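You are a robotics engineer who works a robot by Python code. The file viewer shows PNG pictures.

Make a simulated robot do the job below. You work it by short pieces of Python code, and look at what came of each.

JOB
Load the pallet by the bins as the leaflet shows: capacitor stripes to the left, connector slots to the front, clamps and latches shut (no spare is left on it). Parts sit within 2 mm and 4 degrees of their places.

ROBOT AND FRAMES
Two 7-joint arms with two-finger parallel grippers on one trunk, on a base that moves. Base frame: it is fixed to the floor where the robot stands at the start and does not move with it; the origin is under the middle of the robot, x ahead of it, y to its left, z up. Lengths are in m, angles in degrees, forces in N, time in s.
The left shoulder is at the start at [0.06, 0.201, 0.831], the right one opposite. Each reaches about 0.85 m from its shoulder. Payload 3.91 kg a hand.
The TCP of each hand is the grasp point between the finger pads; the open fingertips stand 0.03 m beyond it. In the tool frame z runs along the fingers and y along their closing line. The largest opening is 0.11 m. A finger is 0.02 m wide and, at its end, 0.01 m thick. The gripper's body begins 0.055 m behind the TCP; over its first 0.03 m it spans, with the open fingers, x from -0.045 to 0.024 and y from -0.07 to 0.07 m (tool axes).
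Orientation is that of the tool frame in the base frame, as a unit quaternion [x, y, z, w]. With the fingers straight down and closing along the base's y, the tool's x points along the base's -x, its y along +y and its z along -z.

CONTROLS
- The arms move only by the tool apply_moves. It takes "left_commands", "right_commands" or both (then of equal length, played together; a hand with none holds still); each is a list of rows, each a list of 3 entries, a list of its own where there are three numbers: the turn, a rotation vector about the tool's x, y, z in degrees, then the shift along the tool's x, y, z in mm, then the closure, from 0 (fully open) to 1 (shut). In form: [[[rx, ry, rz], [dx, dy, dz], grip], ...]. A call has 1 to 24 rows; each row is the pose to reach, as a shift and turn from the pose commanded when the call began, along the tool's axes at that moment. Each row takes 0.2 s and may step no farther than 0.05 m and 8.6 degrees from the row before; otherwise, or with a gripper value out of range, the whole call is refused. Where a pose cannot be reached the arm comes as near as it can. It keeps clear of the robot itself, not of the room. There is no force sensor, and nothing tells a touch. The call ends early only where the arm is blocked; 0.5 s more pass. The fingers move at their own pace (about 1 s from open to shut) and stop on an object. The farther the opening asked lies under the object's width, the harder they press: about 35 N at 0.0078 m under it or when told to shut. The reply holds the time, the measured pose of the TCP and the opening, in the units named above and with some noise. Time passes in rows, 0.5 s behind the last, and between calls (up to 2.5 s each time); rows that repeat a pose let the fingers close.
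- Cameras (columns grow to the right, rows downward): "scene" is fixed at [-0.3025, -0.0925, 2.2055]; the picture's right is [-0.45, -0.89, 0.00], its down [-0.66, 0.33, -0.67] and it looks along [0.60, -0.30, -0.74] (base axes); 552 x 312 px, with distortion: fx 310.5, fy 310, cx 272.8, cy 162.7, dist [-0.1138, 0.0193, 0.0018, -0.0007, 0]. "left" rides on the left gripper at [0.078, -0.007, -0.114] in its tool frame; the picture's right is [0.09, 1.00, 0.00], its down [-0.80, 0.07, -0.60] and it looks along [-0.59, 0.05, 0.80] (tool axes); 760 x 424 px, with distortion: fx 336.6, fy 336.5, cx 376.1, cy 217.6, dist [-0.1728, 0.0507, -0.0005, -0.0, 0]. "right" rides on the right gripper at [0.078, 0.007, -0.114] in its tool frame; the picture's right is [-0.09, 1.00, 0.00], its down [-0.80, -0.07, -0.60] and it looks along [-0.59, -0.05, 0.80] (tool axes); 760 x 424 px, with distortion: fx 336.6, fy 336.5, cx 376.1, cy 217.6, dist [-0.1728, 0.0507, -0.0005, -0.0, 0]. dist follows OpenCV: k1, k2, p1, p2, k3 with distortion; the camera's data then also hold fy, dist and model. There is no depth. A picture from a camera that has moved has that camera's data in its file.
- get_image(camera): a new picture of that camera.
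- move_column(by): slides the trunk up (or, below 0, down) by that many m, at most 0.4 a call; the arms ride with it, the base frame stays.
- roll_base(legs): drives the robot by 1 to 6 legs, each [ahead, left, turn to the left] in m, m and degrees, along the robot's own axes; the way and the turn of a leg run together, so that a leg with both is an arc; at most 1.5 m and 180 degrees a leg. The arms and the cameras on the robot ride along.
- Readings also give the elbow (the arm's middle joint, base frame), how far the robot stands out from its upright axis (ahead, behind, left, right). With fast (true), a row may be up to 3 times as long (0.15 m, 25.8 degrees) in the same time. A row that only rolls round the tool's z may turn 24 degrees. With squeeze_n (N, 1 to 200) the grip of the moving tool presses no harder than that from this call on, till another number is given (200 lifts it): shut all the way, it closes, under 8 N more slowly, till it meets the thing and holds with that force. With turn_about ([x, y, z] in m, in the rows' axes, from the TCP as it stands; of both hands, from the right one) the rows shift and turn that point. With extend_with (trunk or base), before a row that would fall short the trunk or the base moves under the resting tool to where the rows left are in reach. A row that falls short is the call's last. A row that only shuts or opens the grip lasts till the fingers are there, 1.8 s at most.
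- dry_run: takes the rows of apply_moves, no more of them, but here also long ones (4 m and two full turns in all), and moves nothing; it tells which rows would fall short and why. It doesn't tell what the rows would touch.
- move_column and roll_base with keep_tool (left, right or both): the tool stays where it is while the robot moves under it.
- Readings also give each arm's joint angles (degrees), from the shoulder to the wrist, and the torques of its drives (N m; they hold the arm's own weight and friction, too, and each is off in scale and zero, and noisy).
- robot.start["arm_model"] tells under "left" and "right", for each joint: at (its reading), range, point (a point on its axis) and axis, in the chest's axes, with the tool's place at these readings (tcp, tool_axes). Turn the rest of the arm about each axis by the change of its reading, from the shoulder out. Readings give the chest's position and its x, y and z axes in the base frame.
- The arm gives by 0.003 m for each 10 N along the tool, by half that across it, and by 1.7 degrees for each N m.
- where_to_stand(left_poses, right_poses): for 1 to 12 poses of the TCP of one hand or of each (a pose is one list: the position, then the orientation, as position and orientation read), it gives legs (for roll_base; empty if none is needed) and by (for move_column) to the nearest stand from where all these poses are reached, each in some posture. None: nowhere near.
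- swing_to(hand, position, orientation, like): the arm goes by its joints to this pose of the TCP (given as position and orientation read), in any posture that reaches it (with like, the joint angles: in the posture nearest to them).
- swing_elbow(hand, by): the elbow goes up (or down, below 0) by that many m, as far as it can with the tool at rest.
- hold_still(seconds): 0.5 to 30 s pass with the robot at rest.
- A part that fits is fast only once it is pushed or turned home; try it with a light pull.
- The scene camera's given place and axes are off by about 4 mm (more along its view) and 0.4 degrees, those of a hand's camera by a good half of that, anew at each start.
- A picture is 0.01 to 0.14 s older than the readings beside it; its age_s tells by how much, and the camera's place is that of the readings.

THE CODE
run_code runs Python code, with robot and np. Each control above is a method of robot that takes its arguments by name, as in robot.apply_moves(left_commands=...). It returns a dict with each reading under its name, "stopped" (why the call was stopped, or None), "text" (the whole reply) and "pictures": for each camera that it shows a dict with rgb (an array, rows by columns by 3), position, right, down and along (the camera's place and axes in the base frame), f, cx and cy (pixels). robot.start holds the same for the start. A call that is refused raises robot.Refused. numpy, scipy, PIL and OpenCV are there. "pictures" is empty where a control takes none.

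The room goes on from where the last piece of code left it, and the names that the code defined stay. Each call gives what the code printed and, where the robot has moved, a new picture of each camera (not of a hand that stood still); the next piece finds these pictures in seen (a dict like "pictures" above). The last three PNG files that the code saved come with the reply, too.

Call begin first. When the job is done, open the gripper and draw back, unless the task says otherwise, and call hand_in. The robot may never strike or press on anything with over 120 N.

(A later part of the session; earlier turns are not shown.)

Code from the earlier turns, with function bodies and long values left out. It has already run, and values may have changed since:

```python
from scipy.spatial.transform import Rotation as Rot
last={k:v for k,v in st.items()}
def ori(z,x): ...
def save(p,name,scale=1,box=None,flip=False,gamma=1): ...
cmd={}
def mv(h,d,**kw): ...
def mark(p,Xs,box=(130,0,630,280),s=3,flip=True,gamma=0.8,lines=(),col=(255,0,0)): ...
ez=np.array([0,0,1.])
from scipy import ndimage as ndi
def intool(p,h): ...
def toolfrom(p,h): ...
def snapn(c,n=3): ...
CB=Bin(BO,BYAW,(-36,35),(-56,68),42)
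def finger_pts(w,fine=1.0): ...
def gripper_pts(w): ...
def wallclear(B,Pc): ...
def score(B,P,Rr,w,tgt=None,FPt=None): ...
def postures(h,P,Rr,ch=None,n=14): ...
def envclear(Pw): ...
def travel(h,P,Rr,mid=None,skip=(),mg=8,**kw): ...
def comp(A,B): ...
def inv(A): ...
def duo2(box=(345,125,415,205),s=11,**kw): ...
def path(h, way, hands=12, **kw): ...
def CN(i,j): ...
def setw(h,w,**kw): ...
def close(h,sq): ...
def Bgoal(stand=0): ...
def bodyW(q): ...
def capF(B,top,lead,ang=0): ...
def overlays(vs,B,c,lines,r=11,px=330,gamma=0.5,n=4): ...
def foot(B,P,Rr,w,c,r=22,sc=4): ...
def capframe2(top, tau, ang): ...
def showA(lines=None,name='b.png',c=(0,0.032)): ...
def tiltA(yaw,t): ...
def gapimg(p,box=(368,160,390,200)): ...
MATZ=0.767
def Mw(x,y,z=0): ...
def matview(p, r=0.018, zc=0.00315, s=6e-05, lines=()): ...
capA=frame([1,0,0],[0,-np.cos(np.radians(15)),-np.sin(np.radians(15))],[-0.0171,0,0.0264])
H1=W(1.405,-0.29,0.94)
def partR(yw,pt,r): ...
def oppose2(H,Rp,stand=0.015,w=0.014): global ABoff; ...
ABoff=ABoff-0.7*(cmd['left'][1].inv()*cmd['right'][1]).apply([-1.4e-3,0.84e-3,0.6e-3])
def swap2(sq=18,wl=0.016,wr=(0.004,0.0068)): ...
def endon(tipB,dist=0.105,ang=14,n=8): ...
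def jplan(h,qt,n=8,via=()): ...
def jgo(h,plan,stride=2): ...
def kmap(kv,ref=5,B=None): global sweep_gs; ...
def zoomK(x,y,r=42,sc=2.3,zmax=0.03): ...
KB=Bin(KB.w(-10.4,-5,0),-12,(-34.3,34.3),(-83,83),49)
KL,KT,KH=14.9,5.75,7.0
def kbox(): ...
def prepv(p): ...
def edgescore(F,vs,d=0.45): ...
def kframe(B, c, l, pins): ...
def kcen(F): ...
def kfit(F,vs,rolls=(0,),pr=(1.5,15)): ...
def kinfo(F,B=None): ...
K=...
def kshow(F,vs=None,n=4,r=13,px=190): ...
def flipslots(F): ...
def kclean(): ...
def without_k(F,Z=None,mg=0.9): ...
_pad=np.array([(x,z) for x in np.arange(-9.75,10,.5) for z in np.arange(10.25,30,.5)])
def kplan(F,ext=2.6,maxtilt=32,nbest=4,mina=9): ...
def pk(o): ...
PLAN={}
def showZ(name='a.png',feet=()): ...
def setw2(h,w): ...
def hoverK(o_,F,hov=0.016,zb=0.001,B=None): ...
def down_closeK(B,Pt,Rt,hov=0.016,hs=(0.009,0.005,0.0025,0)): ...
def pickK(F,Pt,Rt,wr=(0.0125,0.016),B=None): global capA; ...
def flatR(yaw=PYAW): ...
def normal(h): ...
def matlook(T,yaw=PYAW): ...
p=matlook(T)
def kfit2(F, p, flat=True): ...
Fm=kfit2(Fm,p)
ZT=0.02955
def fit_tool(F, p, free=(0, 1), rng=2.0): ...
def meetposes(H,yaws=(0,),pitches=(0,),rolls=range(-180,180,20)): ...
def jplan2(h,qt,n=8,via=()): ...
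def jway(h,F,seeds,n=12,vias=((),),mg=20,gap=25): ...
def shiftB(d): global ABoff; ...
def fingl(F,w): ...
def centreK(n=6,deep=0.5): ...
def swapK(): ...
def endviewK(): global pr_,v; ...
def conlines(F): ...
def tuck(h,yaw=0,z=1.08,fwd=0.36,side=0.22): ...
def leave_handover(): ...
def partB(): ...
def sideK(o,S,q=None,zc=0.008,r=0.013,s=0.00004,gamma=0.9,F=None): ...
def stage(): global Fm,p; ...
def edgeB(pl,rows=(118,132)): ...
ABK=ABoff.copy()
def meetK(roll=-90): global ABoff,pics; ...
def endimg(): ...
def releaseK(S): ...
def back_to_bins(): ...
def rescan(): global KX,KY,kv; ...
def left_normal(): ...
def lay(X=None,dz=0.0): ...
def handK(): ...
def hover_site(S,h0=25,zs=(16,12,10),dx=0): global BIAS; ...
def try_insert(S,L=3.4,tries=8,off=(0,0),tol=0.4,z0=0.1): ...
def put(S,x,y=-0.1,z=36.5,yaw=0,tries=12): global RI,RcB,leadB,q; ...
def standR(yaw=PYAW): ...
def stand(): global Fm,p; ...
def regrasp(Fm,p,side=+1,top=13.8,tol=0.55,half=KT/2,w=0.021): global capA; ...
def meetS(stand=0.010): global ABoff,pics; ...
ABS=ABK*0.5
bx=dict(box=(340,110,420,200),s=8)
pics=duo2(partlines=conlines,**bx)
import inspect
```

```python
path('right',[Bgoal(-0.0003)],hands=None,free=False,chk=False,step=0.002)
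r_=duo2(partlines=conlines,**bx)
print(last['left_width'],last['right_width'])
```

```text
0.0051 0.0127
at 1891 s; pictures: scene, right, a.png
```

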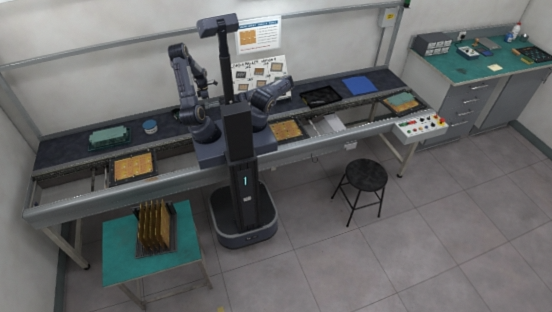

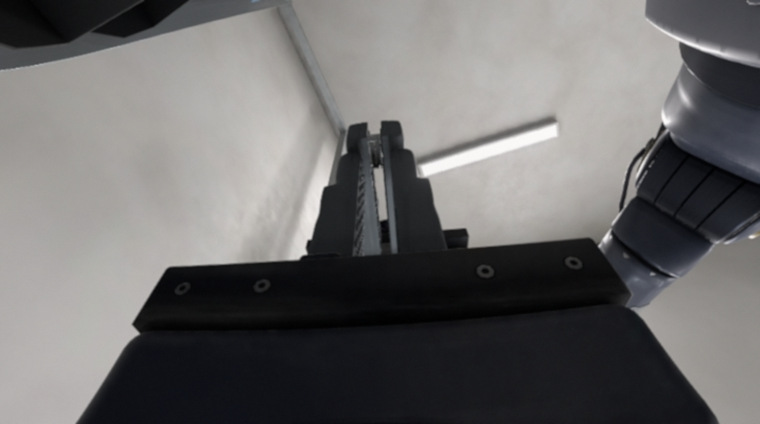

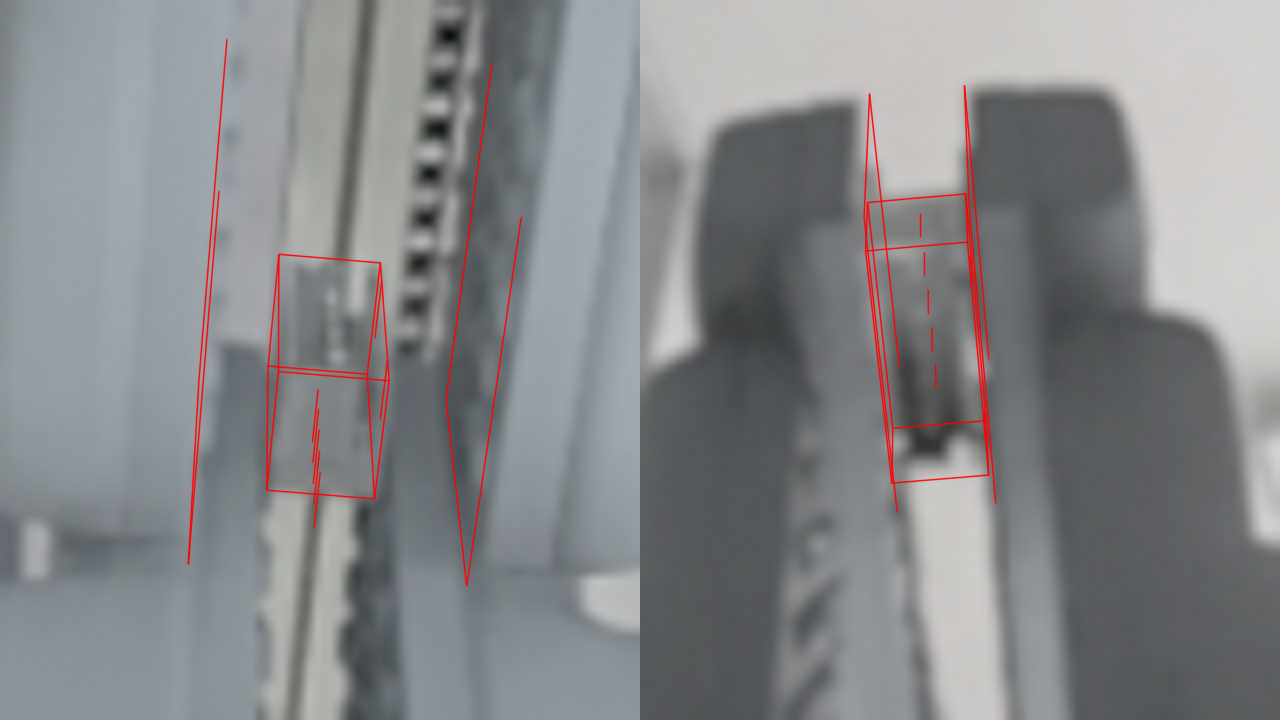

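```python
if swapK(): endviewK()
```

```text
right 0.0049
0.0049
at 1901 s; pictures: scene, right, left, a.png
```

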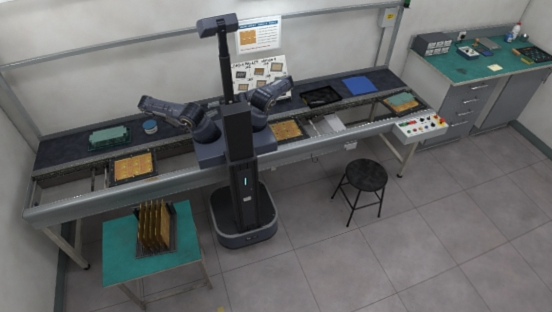

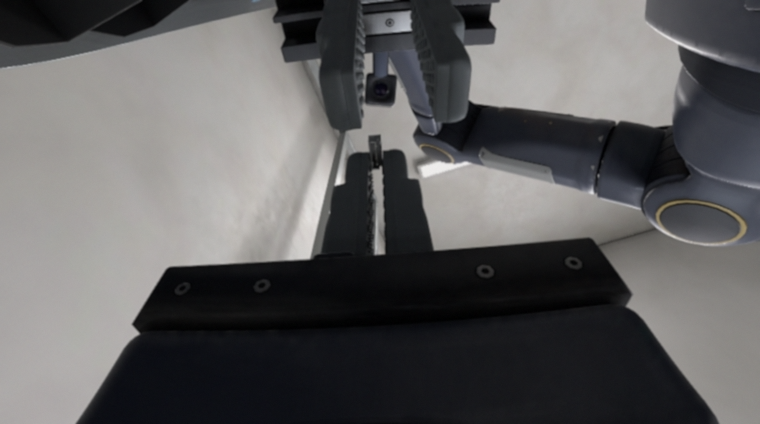

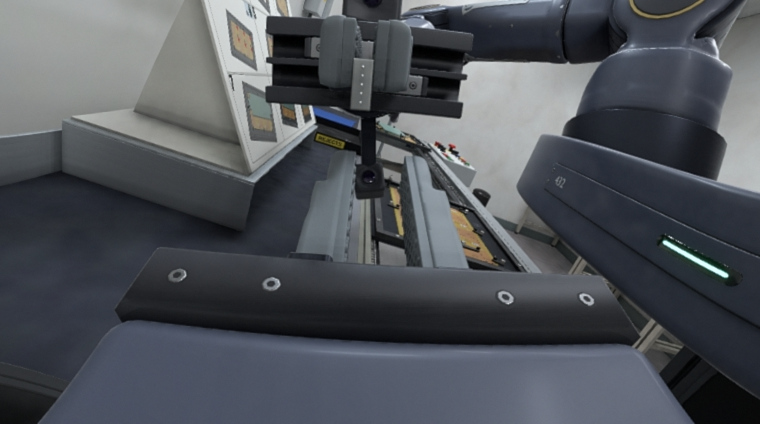

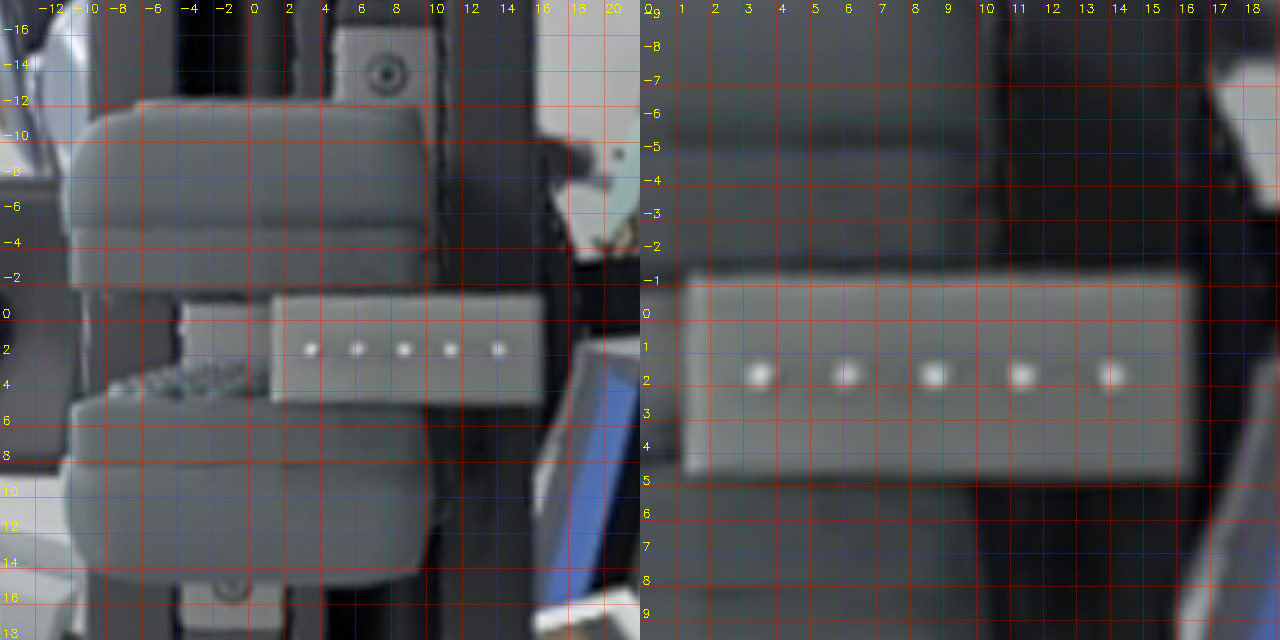

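```python
ok=put(CN(-1,1),9.2,y=-0.1,z=35.9,yaw=0);print(ok)
```

```text
0.0049
arrive [ 0.86 -0.2  23.68] [ 0.07 -0.09 -0.11] 70
[-1.26 -1.09  3.04] [-0.11  0.15  0.13] 69
touch [-0.01  1.22 -0.1 ]
down [-0.14 -0.38 -0.17] [-0.07  0.15  0.12]
down [-0.21  0.32 -1.29] [-0.09  0.14  0.18]
   on [-0.18 -0.23 -3.01]
   seat [ 0.06  0.32 -3.55] [-0.11  0.1   0.13]
0.0096
True
at 1935 s; pictures: scene, right, left, a.png
```

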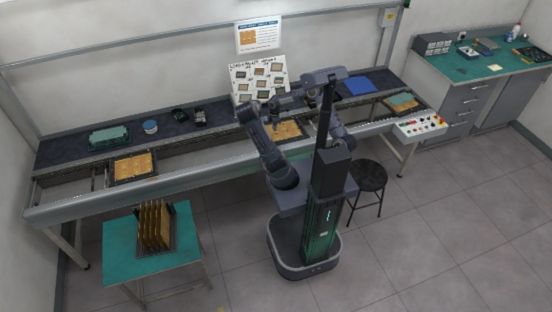

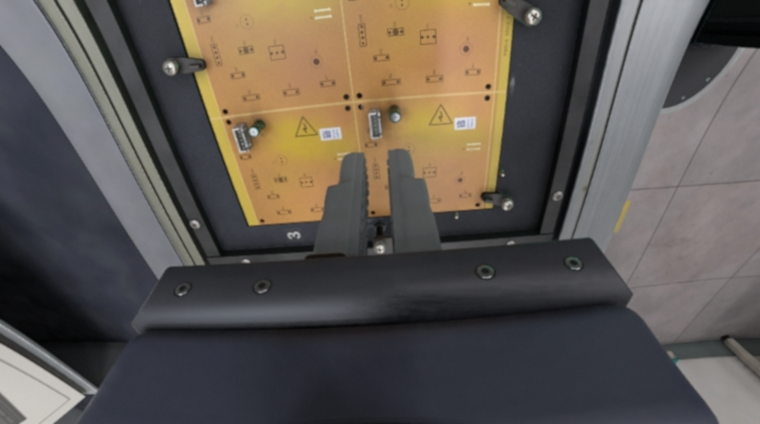

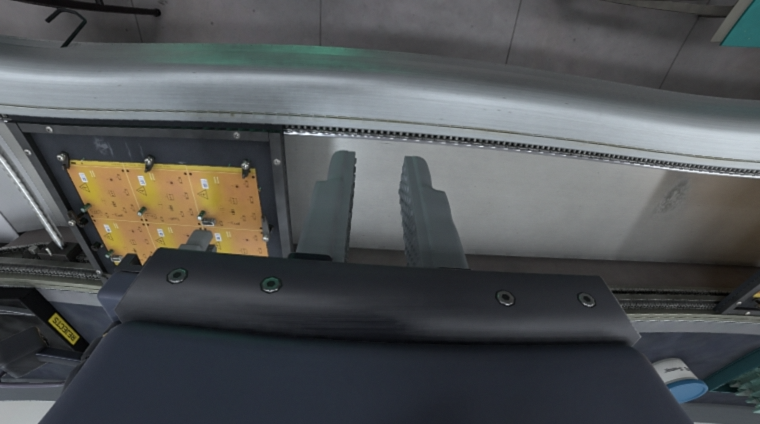

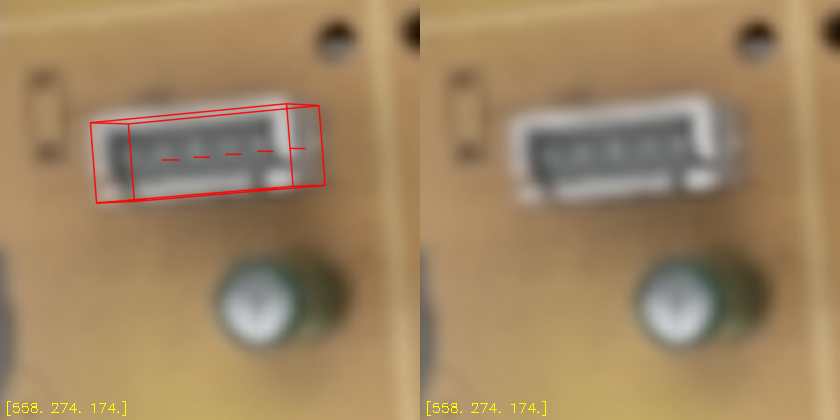

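```python
back_to_bins();rescan()
```

```text
15
refine tracks 122 rms 0.24 max shift 1.6
49.015392780303955
at 1980 s; pictures: scene, right, left, a.png, b.png
```

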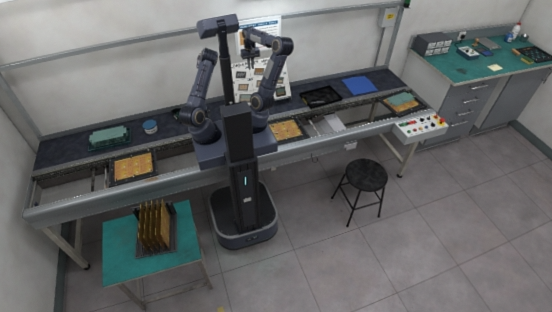

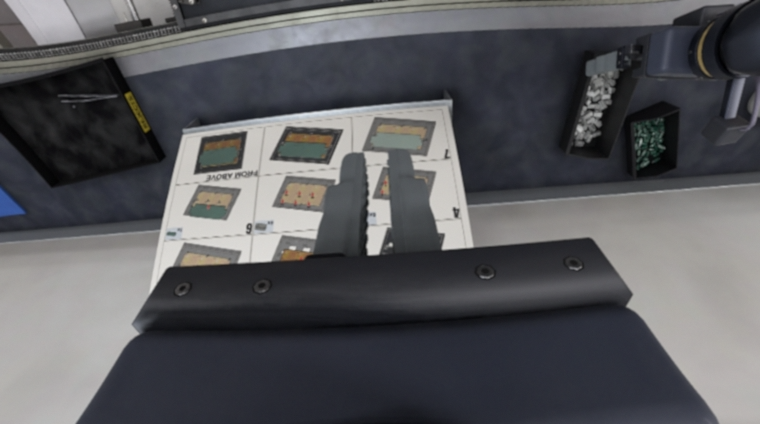

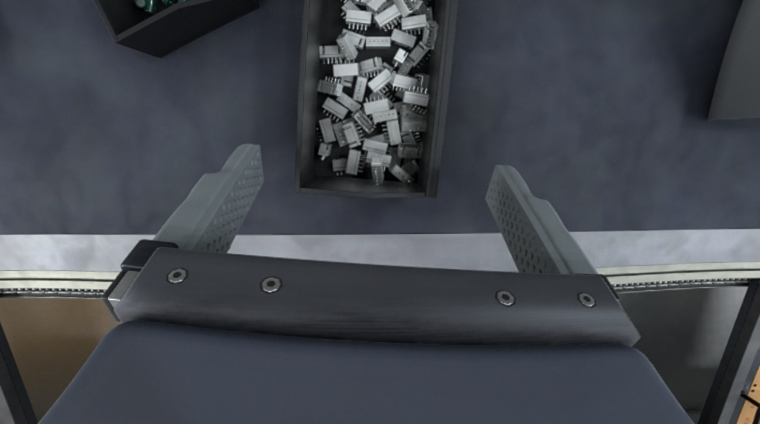

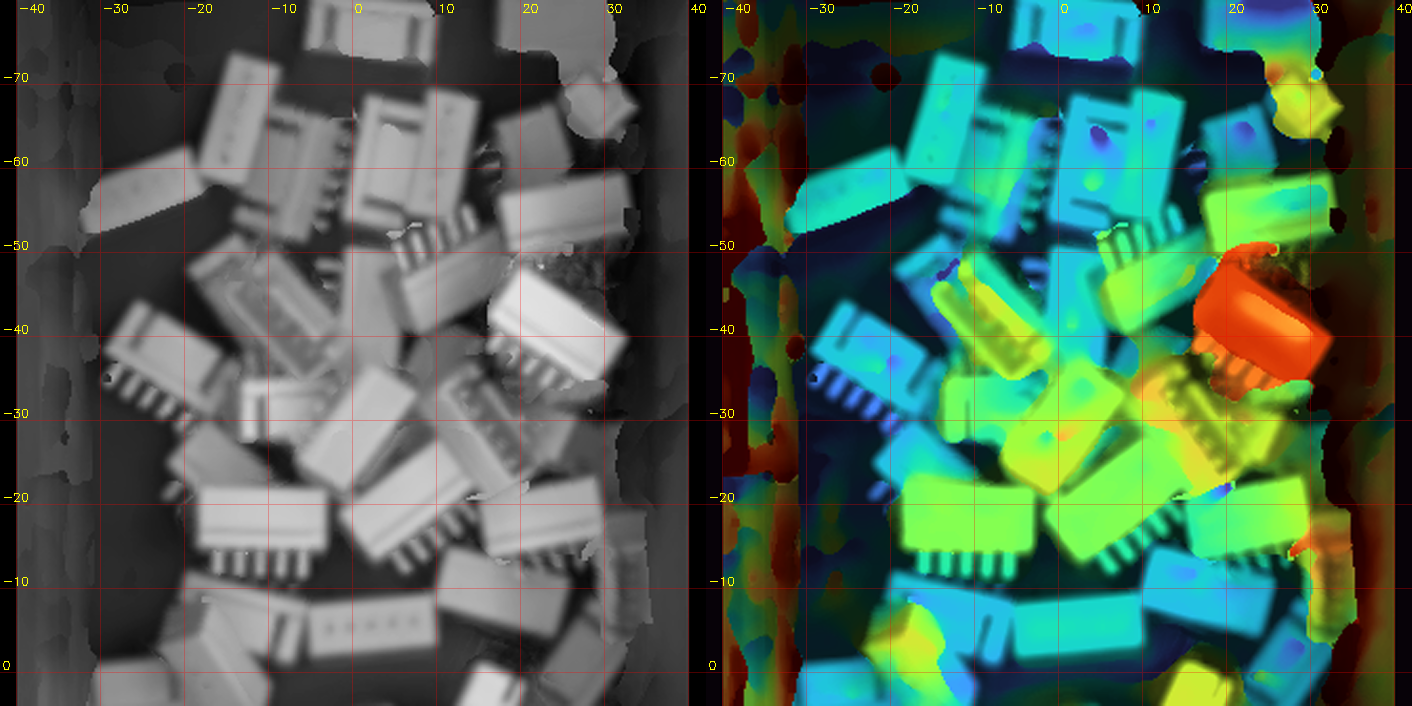

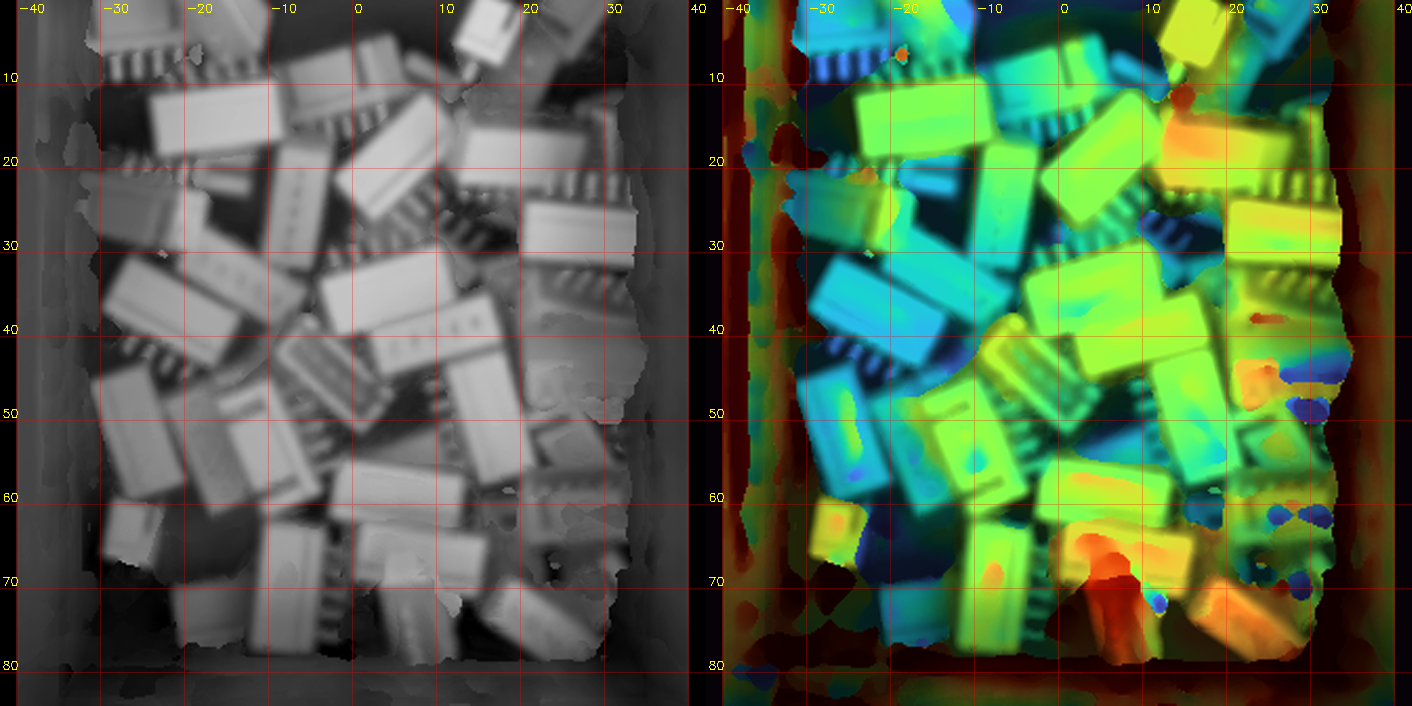

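```python
tuck('left')
for k in K: print(k,kinfo(K[k]))
```

```text
l c [-8.3, -41.9, 12.3] len [0.64, 0.77, 0.09] slots [-0.63, 0.58, -0.52] pins [0.45, -0.27, -0.85]
s1 c [2.5, 1.4, 9.2] len [-0.01, 0.1, -1.0] slots [0.03, 0.99, 0.1] pins [-1.0, 0.03, 0.01]
s2 c [16.0, 3.5, 10.2] len [-0.01, -0.0, 1.0] slots [-0.89, -0.46, -0.01] pins [-0.46, 0.89, -0.0]
K5 c [-10.1, -17.6, 10.7] len [-1.0, -0.04, -0.01] slots [0.01, 0.01, -1.0] pins [-0.04, 1.0, 0.01]
K6 c [5.3, 18.4, 11.6] len [-0.73, 0.68, 0.02] slots [-0.01, 0.02, -1.0] pins [0.68, 0.73, 0.0]
u c [0.9, -29.4, 14.0] len [0.44, -0.88, -0.19] slots [0.08, -0.17, 0.98] pins [0.89, 0.45, 0.0]
m c [15.3, -28.8, 14.8] len [0.63, 0.77, -0.02] slots [-0.62, 0.52, 0.59] pins [-0.46, 0.36, -0.81]
q c [-10.4, 53.6, 11.4] len [-0.38, -0.92, -0.09] slots [0.02, -0.1, 0.99] pins [0.92, -0.38, -0.06]
p c [-6.6, 23.3, 7.3] len [0.18, -0.93, 0.33] slots [-0.98, -0.21, -0.05] pins [-0.12, 0.32, 0.94]
i c [19.0, 17.7, 13.5] len [0.91, 0.1, -0.39] slots [0.33, 0.39, 0.86] pins [-0.24, 0.91, -0.33]
N1 c [-16.8, 14.0, 10.7] len [0.98, -0.15, -0.11] slots [-0.12, -0.04, -0.99] pins [-0.15, -0.99, 0.05]
N2 c [6.5, -20.0, 10.3] len [-0.82, 0.58, 0.01] slots [0.06, 0.11, -0.99] pins [0.58, 0.81, 0.12]
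s4 c [-26.2, 63.7, 10.2] len [0.01, -0.02, 1.0] slots [-0.99, -0.12, 0.01] pins [-0.12, 0.99, 0.03]
N3 c [-16.8, -0.6, 9.9] len [0.48, 0.74, -0.47] slots [0.82, -0.19, 0.54] pins [-0.3, 0.65, 0.7]
N4 c [3.9, 34.3, 10.5] len [0.96, -0.26, -0.06] slots [-0.09, -0.11, -0.99] pins [-0.25, -0.96, 0.13]
N5 c [9.6, 40.2, 11.6] len [0.95, -0.32, 0.01] slots [-0.32, -0.95, -0.02] pins [-0.02, -0.02, 1.0]
N6 c [16.2, 50.0, 10.4] len [0.29, 0.95, -0.07] slots [-0.0, 0.08, 1.0] pins [-0.96, 0.29, -0.03]
N7 c [7.7, 67.4, 16.0] len [0.99, 0.11, 0.0] slots [0.02, -0.18, 0.98] pins [-0.11, 0.98, 0.19]
N8 c [-8.0, 70.3, 11.2] len [-0.11, 0.99, -0.02] slots [0.01, -0.02, -1.0] pins [0.99, 0.11, 0.0]
at 1986 s; pictures: scene, left
```

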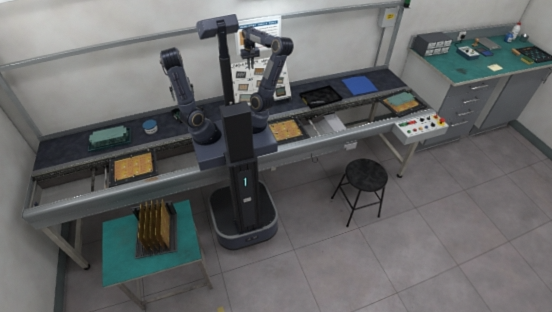

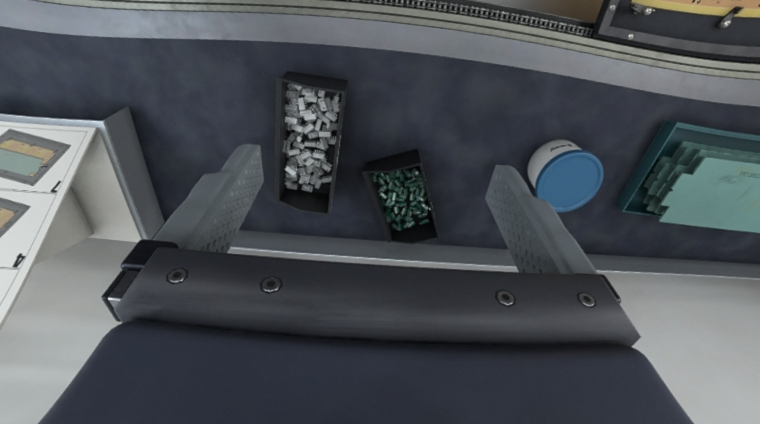

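```python
K['s2']=flipslots(K['s2'])
for k in ['s2','K5','K6','N1','N2','N3','N5','N8','s4','u']:
    K[k],s=kfit(K[k],KB.vs);PLAN[k]=kplan(K[k],maxtilt=36,nbest=4,mina=9)
    print(k,round(s,2),kinfo(K[k]))
    for o in PLAN[k][:4 if k=='s2' else 2]: print('    ',pk(o))
save(overlays(KB.vs,KB,KB.c(kcen(K['s2'])),conlines(K['s2']),r=11,px=300,gamma=0.9,n=8),'a.png')
save(overlays(KB.vs,KB,KB.c(kcen(K['s2'])),[],r=11,px=300,gamma=0.9,n=8),'b.png')
```

```text
s2 0.84 c [16.4, 3.5, 10.5] len [0.02, 0.02, -1.0] slots [0.85, 0.53, 0.03] pins [-0.53, 0.85, 0.01]
K5 0.87 c [-10.7, -18.2, 11.2] len [-1.0, -0.03, -0.03] slots [0.03, 0.02, -1.0] pins [-0.03, 1.0, 0.01]
K6 0.79 c [5.7, 18.5, 12.1] len [-0.72, 0.69, 0.03] slots [-0.03, 0.02, -1.0] pins [0.69, 0.72, -0.01]
N1 0.85 c [-16.5, 14.0, 11.5] len [0.98, -0.13, -0.14] slots [-0.15, -0.02, -0.99] pins [-0.13, -0.99, 0.04]
N2 0.84 c [6.3, -20.2, 11.0] len [-0.8, 0.6, 0.01] slots [0.03, 0.06, -1.0] pins [0.6, 0.8, 0.07]
N3 0.66 c [-16.5, -0.6, 10.6] len [0.48, 0.73, -0.49] slots [0.84, -0.23, 0.49] pins [-0.24, 0.64, 0.72]
N5 0.7 c [9.9, 40.1, 12.0] len [0.95, -0.32, -0.0] slots [-0.32, -0.95, -0.03] pins [-0.01, -0.03, 1.0]
N8 0.9 c [-7.6, 70.1, 11.9] len [-0.13, 0.99, -0.02] slots [-0.03, -0.02, -1.0] pins [0.99, 0.13, -0.03]
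s4 0.85 c [-25.8, 63.3, 10.9] len [0.01, -0.01, 1.0] slots [-0.99, -0.13, 0.01] pins [-0.13, 0.99, 0.01]
u 0.75 c [0.4, -28.7, 13.7] len [0.56, -0.82, -0.1] slots [0.08, -0.07, 0.99] pins [0.82, 0.57, -0.02]
     {'cost': 16.5, 'ax': 'L', 'w': 17.5, 'area': 10.2, 'dep': -14.1, 'pen': 0.9, 'pen2': 1.9, 'wc': 9.9, 'tilt': 12.0, 'dx': 8.0, 'dz': -1.0, 'yaw': -126.0}
     {'cost': 16.5, 'ax': 'L', 'w': 17.5, 'area': 10.2, 'dep': -14.1, 'pen': 0.9, 'pen2': 1.9, 'wc': 9.9, 'tilt': 12.0, 'dx': -8.0, 'dz': -1.0, 'yaw': 54.0}
at 1986 s; pictures: none, as the robot has not moved
```

```python
import os;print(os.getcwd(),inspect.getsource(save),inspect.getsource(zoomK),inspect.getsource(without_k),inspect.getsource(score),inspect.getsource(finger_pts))
save(overlays(KB.vs[:15:2],KB,KB.c(kcen(K['s2'])),conlines(K['s2']),r=16,px=340,gamma=0.9,n=4),'a.png')
save(zoomK(10,3,sc=3),'b.png')
```

```text
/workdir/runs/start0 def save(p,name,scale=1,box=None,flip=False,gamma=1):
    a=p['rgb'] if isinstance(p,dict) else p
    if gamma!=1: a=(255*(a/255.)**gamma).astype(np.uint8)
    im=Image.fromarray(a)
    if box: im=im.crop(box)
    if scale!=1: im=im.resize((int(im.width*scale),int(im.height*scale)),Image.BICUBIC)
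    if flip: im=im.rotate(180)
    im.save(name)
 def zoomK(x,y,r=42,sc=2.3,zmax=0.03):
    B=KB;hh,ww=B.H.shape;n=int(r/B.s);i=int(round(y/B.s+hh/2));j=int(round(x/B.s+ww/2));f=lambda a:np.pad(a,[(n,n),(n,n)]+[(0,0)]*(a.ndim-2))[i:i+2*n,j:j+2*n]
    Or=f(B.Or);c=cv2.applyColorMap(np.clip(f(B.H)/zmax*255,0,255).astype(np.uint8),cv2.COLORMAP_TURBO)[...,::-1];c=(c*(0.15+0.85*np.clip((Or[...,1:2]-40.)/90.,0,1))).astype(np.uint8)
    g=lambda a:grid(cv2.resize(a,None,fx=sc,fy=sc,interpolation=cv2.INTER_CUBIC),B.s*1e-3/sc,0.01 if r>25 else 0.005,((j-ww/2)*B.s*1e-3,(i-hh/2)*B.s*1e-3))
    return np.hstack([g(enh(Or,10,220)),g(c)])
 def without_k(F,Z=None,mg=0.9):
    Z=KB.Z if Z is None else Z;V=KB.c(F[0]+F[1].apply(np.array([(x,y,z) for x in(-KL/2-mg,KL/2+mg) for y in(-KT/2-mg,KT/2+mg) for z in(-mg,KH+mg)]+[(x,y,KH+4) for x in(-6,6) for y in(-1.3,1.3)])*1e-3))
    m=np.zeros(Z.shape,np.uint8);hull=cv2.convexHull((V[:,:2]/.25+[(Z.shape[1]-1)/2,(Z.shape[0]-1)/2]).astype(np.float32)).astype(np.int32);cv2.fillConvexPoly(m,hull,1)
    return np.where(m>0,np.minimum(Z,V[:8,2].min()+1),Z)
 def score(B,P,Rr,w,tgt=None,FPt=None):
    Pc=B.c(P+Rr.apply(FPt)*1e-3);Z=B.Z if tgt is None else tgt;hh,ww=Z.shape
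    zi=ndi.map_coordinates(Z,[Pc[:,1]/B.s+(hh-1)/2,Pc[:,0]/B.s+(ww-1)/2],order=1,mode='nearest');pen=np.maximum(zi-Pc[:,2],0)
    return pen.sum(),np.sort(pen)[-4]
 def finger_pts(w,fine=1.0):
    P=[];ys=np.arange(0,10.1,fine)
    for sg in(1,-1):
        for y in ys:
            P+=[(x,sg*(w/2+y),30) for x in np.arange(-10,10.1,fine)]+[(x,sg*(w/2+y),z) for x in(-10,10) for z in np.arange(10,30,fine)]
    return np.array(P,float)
at 1986 s; pictures: a.png
```

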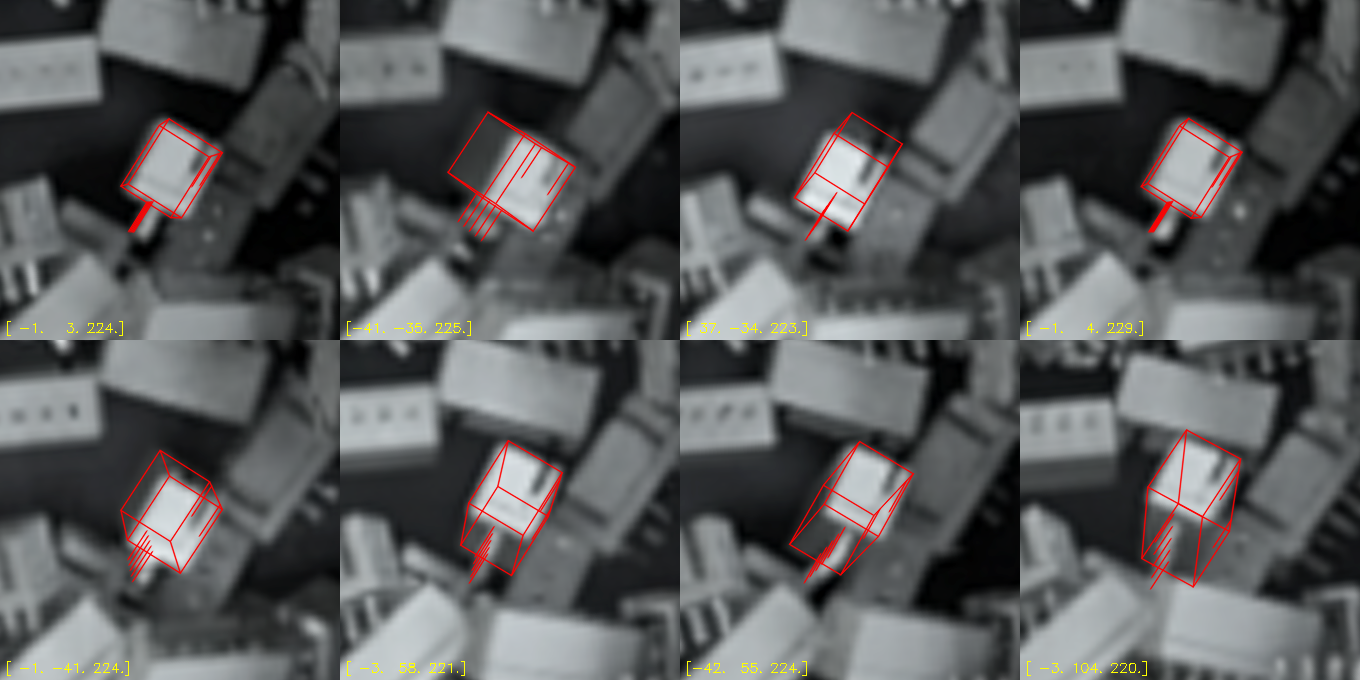

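View /workdir/runs/start0/b.png

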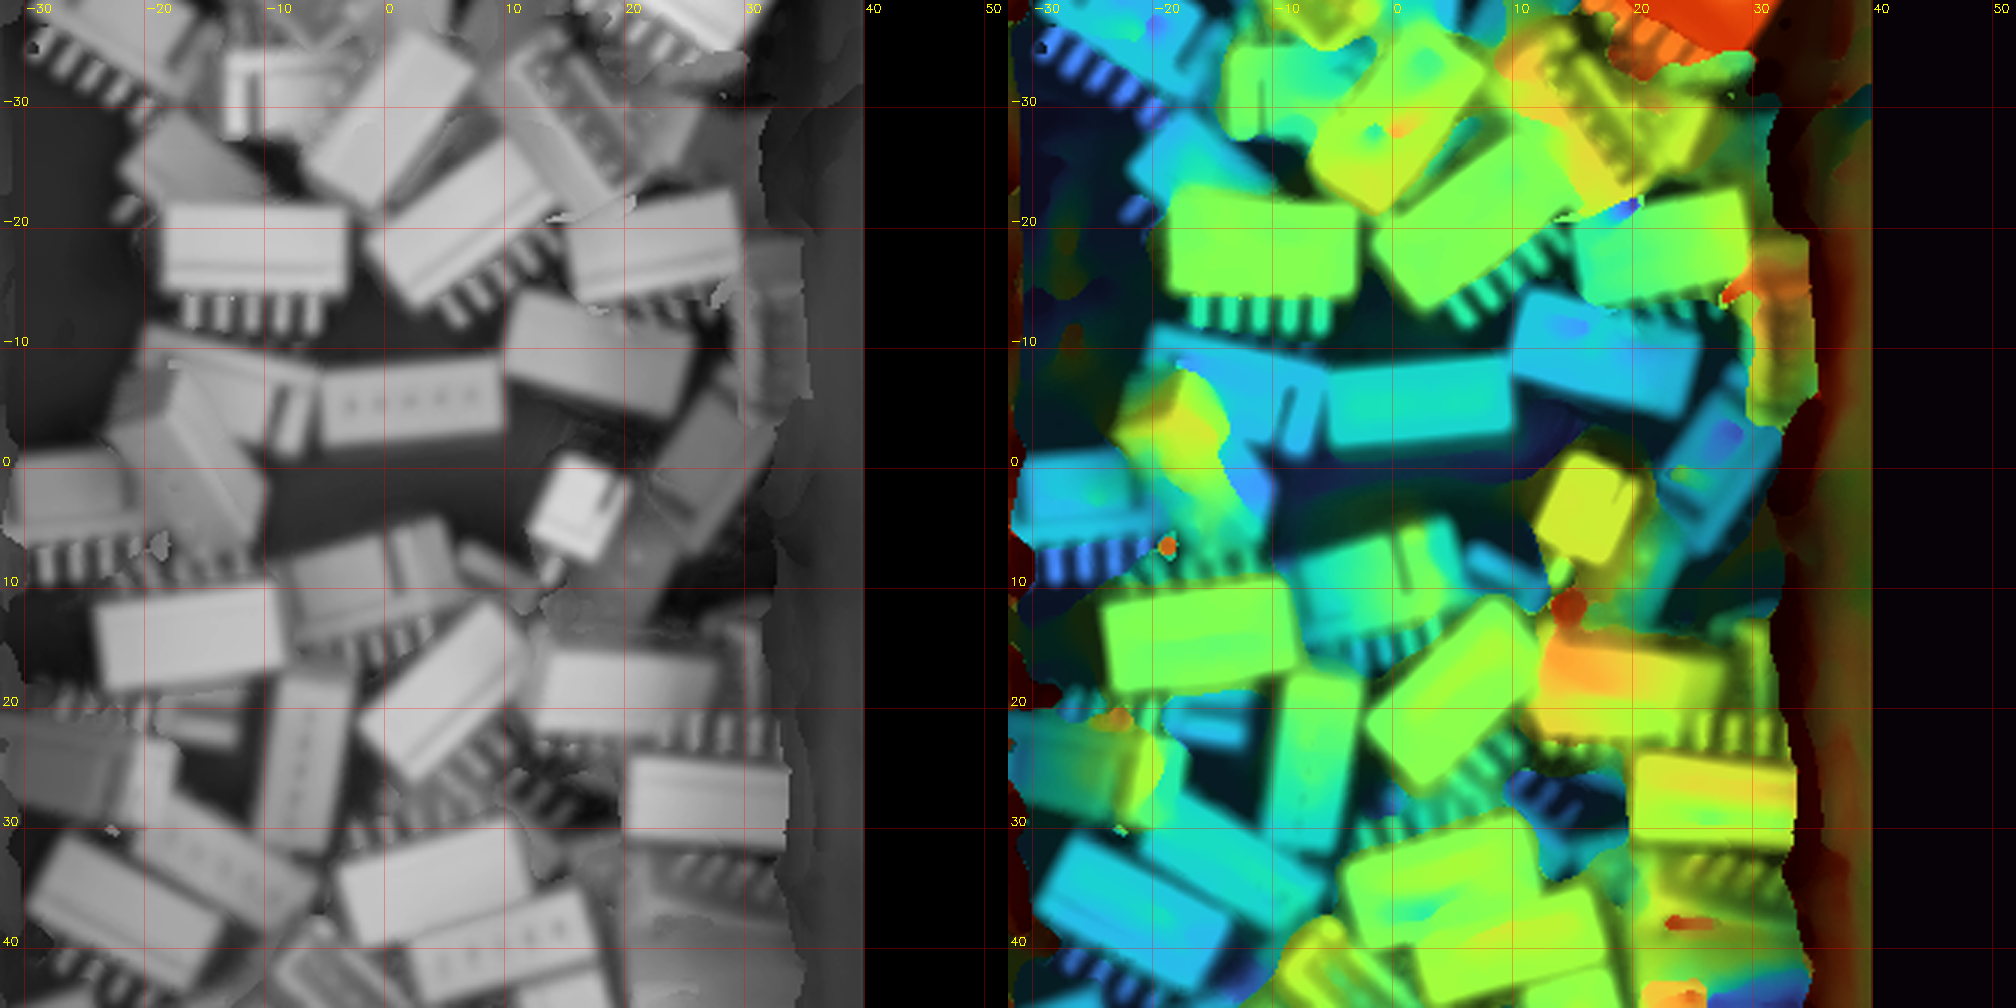

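```python
K['s2']=kframe(KB,[16.3,3.4,10.4],[0,0,-1],[-0.46,0.89,0]);print(kinfo(K['s2']))
hh,ww=KB.Z.shape;gx,gy=np.meshgrid((np.arange(ww)-(ww-1)/2)*KB.s,(np.arange(hh)-(hh-1)/2)*KB.s)
Z0=KB.Z.copy()
print(np.round(ndi.map_coordinates(KB.Z,[np.arange(-10,21,2)[:,None]/KB.s+(hh-1)/2+0*np.arange(4,39,2)[None],np.arange(4,39,2)[None]/KB.s+(ww-1)/2+0*np.arange(-10,21,2)[:,None]],order=1)).astype(int))
m=(gx>12)&(gx<26)&(gy>1)&(gy<12.6);KB.Z=np.where(m,np.minimum(KB.Z,12.5),KB.Z)
PLAN['s2']=kplan(K['s2'],maxtilt=36,nbest=8,mina=9)
for o in PLAN['s2']: print(pk(o))
```

```text
c [16.3, 3.4, 10.4] len [-0.0, -0.0, -1.0] slots [0.89, 0.46, 0.0] pins [-0.46, 0.89, 0.0]
[[ 3  3  3  8  8  8  8  8  7  8  8  3  3 12  3  3  3  3]
 [ 9  9  9  8  8  8  8  8  8  8  8  3  4 17  3  3  3  3]
 [10 10  9  8  3  3  7  8  8  8  8  3  3 15  3  3  3  3]
 [ 9  9  9  9  3  3  3  3  3  3  3  8  7 10  8  3  3  3]
 [ 6  3  3  3  3  3  3  3  3  3  5  7  6  8  8  3  3  3]
 [ 3  3  3  3  3 13 17 17  3  3  9  8  8  8  3  3  3  3]
 [ 3  3  3  3  3 17 17 17 17  3  8  9  8  4  3  3  3  3]
 [ 7  3  3  3  6 17 17 17 17  3  7  8  8  3  3  3  3  3]
 [10  3  3  3  6 17 17 17 16 12  9  8  3  3  3  3  3  3]
 [11  9  8  7  3 15 14 17 15 11  6  3  3  3  3  3  3  3]
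 [13 10  7  8  8 11  3 17 13 10  3  3  3  3  3  3  3  3]
 [13 13 14 14 11 24 20 14 12  3  3  3  3  3  3  3  3  3]
 [14 14 15 14 15 21 20 19 17  3  3  3  3 15  3  3  3  3]
 [14 15 15 15 15 21 21 20 19 18 17 16  3 15  3  3  3  3]
 [15 15 14 14 16 20 20 20 19 17 17 16  3  9  3  3  3  3]
 [14 14 14 14 18 18 17 17 16 16 16 16  3  3  3  3  3  3]]
at 1986 s; pictures: none, as the robot has not moved
```

```python
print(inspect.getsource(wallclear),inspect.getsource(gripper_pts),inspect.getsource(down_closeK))
def kplan2(F,ax=1,ext=2.6,yaws=(0,),leans=(0,),tilts=range(-30,31,10),mina=9,nbest=6,maxpen=1.2,minwc=1.5,dxs=np.arange(-16,16.1,1.0),dzs=np.arange(-6,4.1,1.0)):
    Z=without_k(F);M=F[1].as_matrix();c=kcen(F);out=[]
    wd0,(u,hu),(v_,hv)=[(KL,(1,KT/2),(2,KH/2)),(KT,(0,KL/2),(2,KH/2))][ax]
    for yw in yaws:
      for ln in leans:
        y=Rot.from_euler('z',yw,degrees=True).apply(M[:,ax]);h=np.cross(ez,y);h/=np.linalg.norm(h);y=Rot.from_rotvec(h*np.radians(ln)).apply(y)
        wd=float(np.abs(M.T@y)@[KL,KT,KH]);w=wd+ext;Fp=finger_pts(w,1.0);G=gripper_pts(w);z0=-ez+y*y[2];z0/=np.linalg.norm(z0)
        for t in tilts:
            z=Rot.from_rotvec(y*np.radians(t)).apply(z0);x=np.cross(y,z);Rr=ori(z,x)
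            for dx in dxs:
                for dz in dzs:
                    P=c+1e-3*(dx*x+(dz-30)*z);Q=(P-c)*1e3+_pad[:,:1]*x+_pad[:,1:]*z
                    area=((np.abs(Q@M[:,u])<hu)&(np.abs(Q@M[:,v_])<hv)).sum()*.25
                    if area<mina or area>45: continue
                    sc,mx=score(KB,P,Rr,w,Z,Fp)
                    if mx>maxpen: continue
                    sc2,mx2=score(KB,P-[0,0,0.001],Rr,w+1.5,Z,Fp)
                    for fl in(1,-1):
                        R2=ori(z,x*fl);Pw=P+R2.apply(G)*1e-3;wc=wallclear(KB,KB.c(Pw))
                        if wc>minwc and envclear(Pw)>8 and wallclear(CB,CB.c(Pw))>5:
                            out.append(dict(cost=sc*.3+sc2*.1-min(area,18)*0.8+20*(1+z[2])+0.15*(abs(yw)+abs(ln))+3*max(0,2.5-wc),ax='LT'[ax],P=P,R=R2,w=w,area=area,yw=yw,ln=ln,t=t,pen=round(mx,1),pen2=round(mx2,1),wc=round(wc,1),dx=dx*fl,dz=dz,yaw=round(np.degrees(np.arctan2((x*fl)@KB.e1,(x*fl)@KB.e2)))))
    out.sort(key=lambda o:o['cost']);return out[:nbest]
PLAN['s2']=kplan2(K['s2'],1,ext=2.4,yaws=(-15,-8,0,8,15),leans=(0,),minwc=-3,dzs=np.arange(-8,2.1,1.0),nbest=10)
for o in PLAN['s2']: print(pk(o))
```

```text
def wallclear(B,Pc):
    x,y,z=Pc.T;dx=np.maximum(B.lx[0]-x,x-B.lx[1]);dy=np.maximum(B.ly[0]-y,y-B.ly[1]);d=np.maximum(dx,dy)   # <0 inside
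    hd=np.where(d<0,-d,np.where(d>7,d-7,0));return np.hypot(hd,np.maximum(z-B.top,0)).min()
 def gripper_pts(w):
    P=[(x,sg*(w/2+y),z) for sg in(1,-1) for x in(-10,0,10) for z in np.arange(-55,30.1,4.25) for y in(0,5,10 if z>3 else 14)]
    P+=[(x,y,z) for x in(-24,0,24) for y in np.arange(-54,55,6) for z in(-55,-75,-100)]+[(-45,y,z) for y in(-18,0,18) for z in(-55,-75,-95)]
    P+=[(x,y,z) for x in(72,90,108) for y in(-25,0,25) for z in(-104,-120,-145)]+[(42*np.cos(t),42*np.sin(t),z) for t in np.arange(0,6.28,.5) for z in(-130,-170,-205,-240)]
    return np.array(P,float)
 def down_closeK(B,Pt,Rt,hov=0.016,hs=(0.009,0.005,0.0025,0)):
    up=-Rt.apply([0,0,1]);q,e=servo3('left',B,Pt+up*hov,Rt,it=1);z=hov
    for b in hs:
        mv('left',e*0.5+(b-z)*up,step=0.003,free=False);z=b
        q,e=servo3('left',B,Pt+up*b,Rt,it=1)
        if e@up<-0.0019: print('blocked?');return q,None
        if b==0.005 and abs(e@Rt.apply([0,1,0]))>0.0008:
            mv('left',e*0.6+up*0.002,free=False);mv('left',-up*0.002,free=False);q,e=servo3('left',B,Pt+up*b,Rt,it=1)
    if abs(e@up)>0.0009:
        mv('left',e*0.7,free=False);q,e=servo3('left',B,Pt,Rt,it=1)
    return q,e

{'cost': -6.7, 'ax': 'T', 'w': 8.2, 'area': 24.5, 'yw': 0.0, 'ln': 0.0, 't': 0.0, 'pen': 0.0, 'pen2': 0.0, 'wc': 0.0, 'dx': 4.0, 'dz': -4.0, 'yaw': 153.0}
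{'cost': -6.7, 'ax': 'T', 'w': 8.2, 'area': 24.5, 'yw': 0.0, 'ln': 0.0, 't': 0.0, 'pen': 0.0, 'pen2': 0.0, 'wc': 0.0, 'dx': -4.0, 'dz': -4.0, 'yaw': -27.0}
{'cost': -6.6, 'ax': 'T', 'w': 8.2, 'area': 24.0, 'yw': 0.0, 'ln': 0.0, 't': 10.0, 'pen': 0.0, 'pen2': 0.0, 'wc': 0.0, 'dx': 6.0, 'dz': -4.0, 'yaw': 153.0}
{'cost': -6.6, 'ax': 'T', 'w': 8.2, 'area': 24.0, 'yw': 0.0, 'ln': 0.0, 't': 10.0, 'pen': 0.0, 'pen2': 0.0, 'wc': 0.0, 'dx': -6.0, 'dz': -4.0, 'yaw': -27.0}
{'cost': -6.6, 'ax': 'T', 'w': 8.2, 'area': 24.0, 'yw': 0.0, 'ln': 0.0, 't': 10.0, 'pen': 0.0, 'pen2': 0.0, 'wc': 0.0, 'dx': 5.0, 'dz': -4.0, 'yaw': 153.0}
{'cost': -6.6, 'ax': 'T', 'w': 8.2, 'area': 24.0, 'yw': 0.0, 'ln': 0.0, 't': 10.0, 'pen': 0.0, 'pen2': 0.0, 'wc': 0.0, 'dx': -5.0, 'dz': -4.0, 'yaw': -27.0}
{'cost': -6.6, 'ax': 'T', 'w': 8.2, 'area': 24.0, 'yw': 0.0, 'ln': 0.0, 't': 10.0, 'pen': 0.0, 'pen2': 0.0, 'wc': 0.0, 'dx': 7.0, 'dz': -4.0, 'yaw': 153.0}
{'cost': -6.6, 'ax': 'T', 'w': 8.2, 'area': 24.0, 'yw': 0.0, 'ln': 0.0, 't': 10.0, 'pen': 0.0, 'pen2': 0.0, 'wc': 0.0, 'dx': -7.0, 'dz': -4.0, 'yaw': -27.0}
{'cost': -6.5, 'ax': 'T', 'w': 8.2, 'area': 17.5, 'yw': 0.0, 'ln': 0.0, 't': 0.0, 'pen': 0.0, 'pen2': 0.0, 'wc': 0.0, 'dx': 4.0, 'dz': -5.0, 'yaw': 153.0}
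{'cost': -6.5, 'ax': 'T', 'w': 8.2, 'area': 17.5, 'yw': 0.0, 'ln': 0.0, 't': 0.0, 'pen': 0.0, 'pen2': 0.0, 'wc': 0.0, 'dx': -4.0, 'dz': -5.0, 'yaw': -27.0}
at 1986 s; pictures: none, as the robot has not moved
```

```python
print(KB.lx,KB.ly,KB.top)
PLAN['s2']=kplan2(K['s2'],1,ext=2.0,yaws=(-10,0,10),leans=(-16,-8,0,8,16),tilts=(-20,-10,0,10,20),minwc=0.5,dxs=np.arange(-11,11.1,1.0),dzs=np.arange(-7,-1.9,1.0),nbest=24)
for o in PLAN['s2'][::2]: print(pk(o))
```

```text
(-34.3, 34.3) (-83, 83) 49
{'cost': -8.3, 'ax': 'T', 'w': 12.7, 'area': 18.0, 'yw': 10.0, 'ln': -16.0, 't': -20.0, 'pen': 0.0, 'pen2': 0.2, 'wc': 3.0, 'dx': -8.0, 'dz': -5.0, 'yaw': 157.0}
{'cost': -8.2, 'ax': 'T', 'w': 11.6, 'area': 17.0, 'yw': 0.0, 'ln': -16.0, 't': -20.0, 'pen': 0.0, 'pen2': 0.8, 'wc': 2.6, 'dx': -8.0, 'dz': -5.0, 'yaw': 147.0}
{'cost': -8.0, 'ax': 'T', 'w': 12.7, 'area': 18.0, 'yw': 10.0, 'ln': -16.0, 't': -20.0, 'pen': 0.0, 'pen2': 0.6, 'wc': 2.6, 'dx': -7.0, 'dz': -5.0, 'yaw': 157.0}
{'cost': -7.3, 'ax': 'T', 'w': 11.6, 'area': 15.8, 'yw': 0.0, 'ln': -16.0, 't': -20.0, 'pen': 0.0, 'pen2': 0.8, 'wc': 3.1, 'dx': -9.0, 'dz': -5.0, 'yaw': 147.0}
{'cost': -7.2, 'ax': 'T', 'w': 12.7, 'area': 21.8, 'yw': 10.0, 'ln': -16.0, 't': -20.0, 'pen': 0.0, 'pen2': 1.0, 'wc': 3.2, 'dx': -9.0, 'dz': -4.0, 'yaw': 157.0}
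{'cost': -6.8, 'ax': 'T', 'w': 12.7, 'area': 17.2, 'yw': 10.0, 'ln': -16.0, 't': -20.0, 'pen': 0.0, 'pen2': 0.8, 'wc': 3.6, 'dx': -10.0, 'dz': -4.0, 'yaw': 157.0}
{'cost': -6.8, 'ax': 'T', 'w': 11.6, 'area': 17.0, 'yw': 0.0, 'ln': -16.0, 't': -20.0, 'pen': 0.0, 'pen2': 0.8, 'wc': 2.1, 'dx': -7.0, 'dz': -5.0, 'yaw': 147.0}
{'cost': -6.7, 'ax': 'T', 'w': 12.7, 'area': 15.8, 'yw': 10.0, 'ln': -16.0, 't': -20.0, 'pen': 0.0, 'pen2': 0.1, 'wc': 3.3, 'dx': -9.0, 'dz': -5.0, 'yaw': 157.0}
{'cost': -6.6, 'ax': 'T', 'w': 12.7, 'area': 18.0, 'yw': 10.0, 'ln': -16.0, 't': -20.0, 'pen': 0.0, 'pen2': 0.9, 'wc': 2.2, 'dx': -6.0, 'dz': -5.0, 'yaw': 157.0}
{'cost': -6.3, 'ax': 'T', 'w': 12.7, 'area': 25.0, 'yw': 10.0, 'ln': -16.0, 't': -20.0, 'pen': 0.0, 'pen2': 1.0, 'wc': 2.8, 'dx': -8.0, 'dz': -4.0, 'yaw': 157.0}
{'cost': -5.3, 'ax': 'T', 'w': 11.6, 'area': 18.0, 'yw': 0.0, 'ln': -16.0, 't': -20.0, 'pen': 0.7, 'pen2': 1.7, 'wc': 3.5, 'dx': -10.0, 'dz': -4.0, 'yaw': 147.0}
{'cost': -5.1, 'ax': 'T', 'w': 11.6, 'area': 17.0, 'yw': 0.0, 'ln': -16.0, 't': -20.0, 'pen': 0.0, 'pen2': 0.9, 'wc': 1.6, 'dx': -6.0, 'dz': -5.0, 'yaw': 147.0}
at 1986 s; pictures: none, as the robot has not moved
```

```python
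c_=[o for o in PLAN['s2'] if o['yw']==0 and o['ln']==-16 and abs(o['dx'])==8 and o['dz']==-5]
for o in c_:
    print(pk(o),KB.c(o['P']+o['R'].apply([0.078,0,-0.114])).round(),o['R'].apply([1,0,0]).round(2),KB.c(o['P']+o['R'].apply([0,0,0.03])).round(1))
    print([np.round(q_).tolist() for q_ in postures('left',o['P'],o['R'])][:3] if False else '')
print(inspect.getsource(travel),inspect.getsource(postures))
```

```text
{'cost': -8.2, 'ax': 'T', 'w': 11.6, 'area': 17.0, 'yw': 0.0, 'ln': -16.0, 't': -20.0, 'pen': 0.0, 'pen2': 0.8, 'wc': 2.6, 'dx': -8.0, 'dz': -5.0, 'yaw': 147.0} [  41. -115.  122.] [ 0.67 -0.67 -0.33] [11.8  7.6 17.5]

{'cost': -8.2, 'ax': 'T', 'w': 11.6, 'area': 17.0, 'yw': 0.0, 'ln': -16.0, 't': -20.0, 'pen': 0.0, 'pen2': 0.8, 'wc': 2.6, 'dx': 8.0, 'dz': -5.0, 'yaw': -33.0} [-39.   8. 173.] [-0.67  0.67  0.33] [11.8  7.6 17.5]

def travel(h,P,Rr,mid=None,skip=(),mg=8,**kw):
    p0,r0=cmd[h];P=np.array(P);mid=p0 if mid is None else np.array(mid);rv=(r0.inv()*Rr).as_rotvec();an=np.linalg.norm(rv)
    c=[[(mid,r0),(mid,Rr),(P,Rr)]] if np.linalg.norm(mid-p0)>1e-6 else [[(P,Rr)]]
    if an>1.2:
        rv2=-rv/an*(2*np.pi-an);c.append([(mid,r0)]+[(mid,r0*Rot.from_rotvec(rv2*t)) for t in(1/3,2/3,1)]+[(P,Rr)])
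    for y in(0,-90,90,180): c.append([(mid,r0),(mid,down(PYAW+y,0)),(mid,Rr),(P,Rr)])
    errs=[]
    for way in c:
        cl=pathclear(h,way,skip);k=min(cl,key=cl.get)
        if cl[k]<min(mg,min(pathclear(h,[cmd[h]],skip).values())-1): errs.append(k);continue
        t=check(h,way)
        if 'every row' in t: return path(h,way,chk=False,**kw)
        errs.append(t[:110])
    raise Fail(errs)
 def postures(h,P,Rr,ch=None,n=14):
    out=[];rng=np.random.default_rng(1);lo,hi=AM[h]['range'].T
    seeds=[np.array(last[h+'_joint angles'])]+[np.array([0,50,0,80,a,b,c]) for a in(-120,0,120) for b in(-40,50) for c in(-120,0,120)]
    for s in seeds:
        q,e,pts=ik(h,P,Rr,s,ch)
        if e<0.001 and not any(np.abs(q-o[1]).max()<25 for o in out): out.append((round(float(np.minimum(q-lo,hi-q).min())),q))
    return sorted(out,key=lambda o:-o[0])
at 1986 s; pictures: none, as the robot has not moved
```

```python
o_=c_[1];F=K['s2']
Pt,Rt,q=hoverK(o_,F,zb=0.0)
print(np.round(last['left_joint angles']))
```

```text
w 0.0119
  servo3 [ 0.6  -1.17 -1.15] 110
  servo3 [ 0.44  1.   -0.43] 95
  servo3 [ 0.65 -0.1   0.35] 92
[-19.  74. -31.  73.  16.  65. -38.]
at 1995 s; pictures: scene, left, a.png
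```

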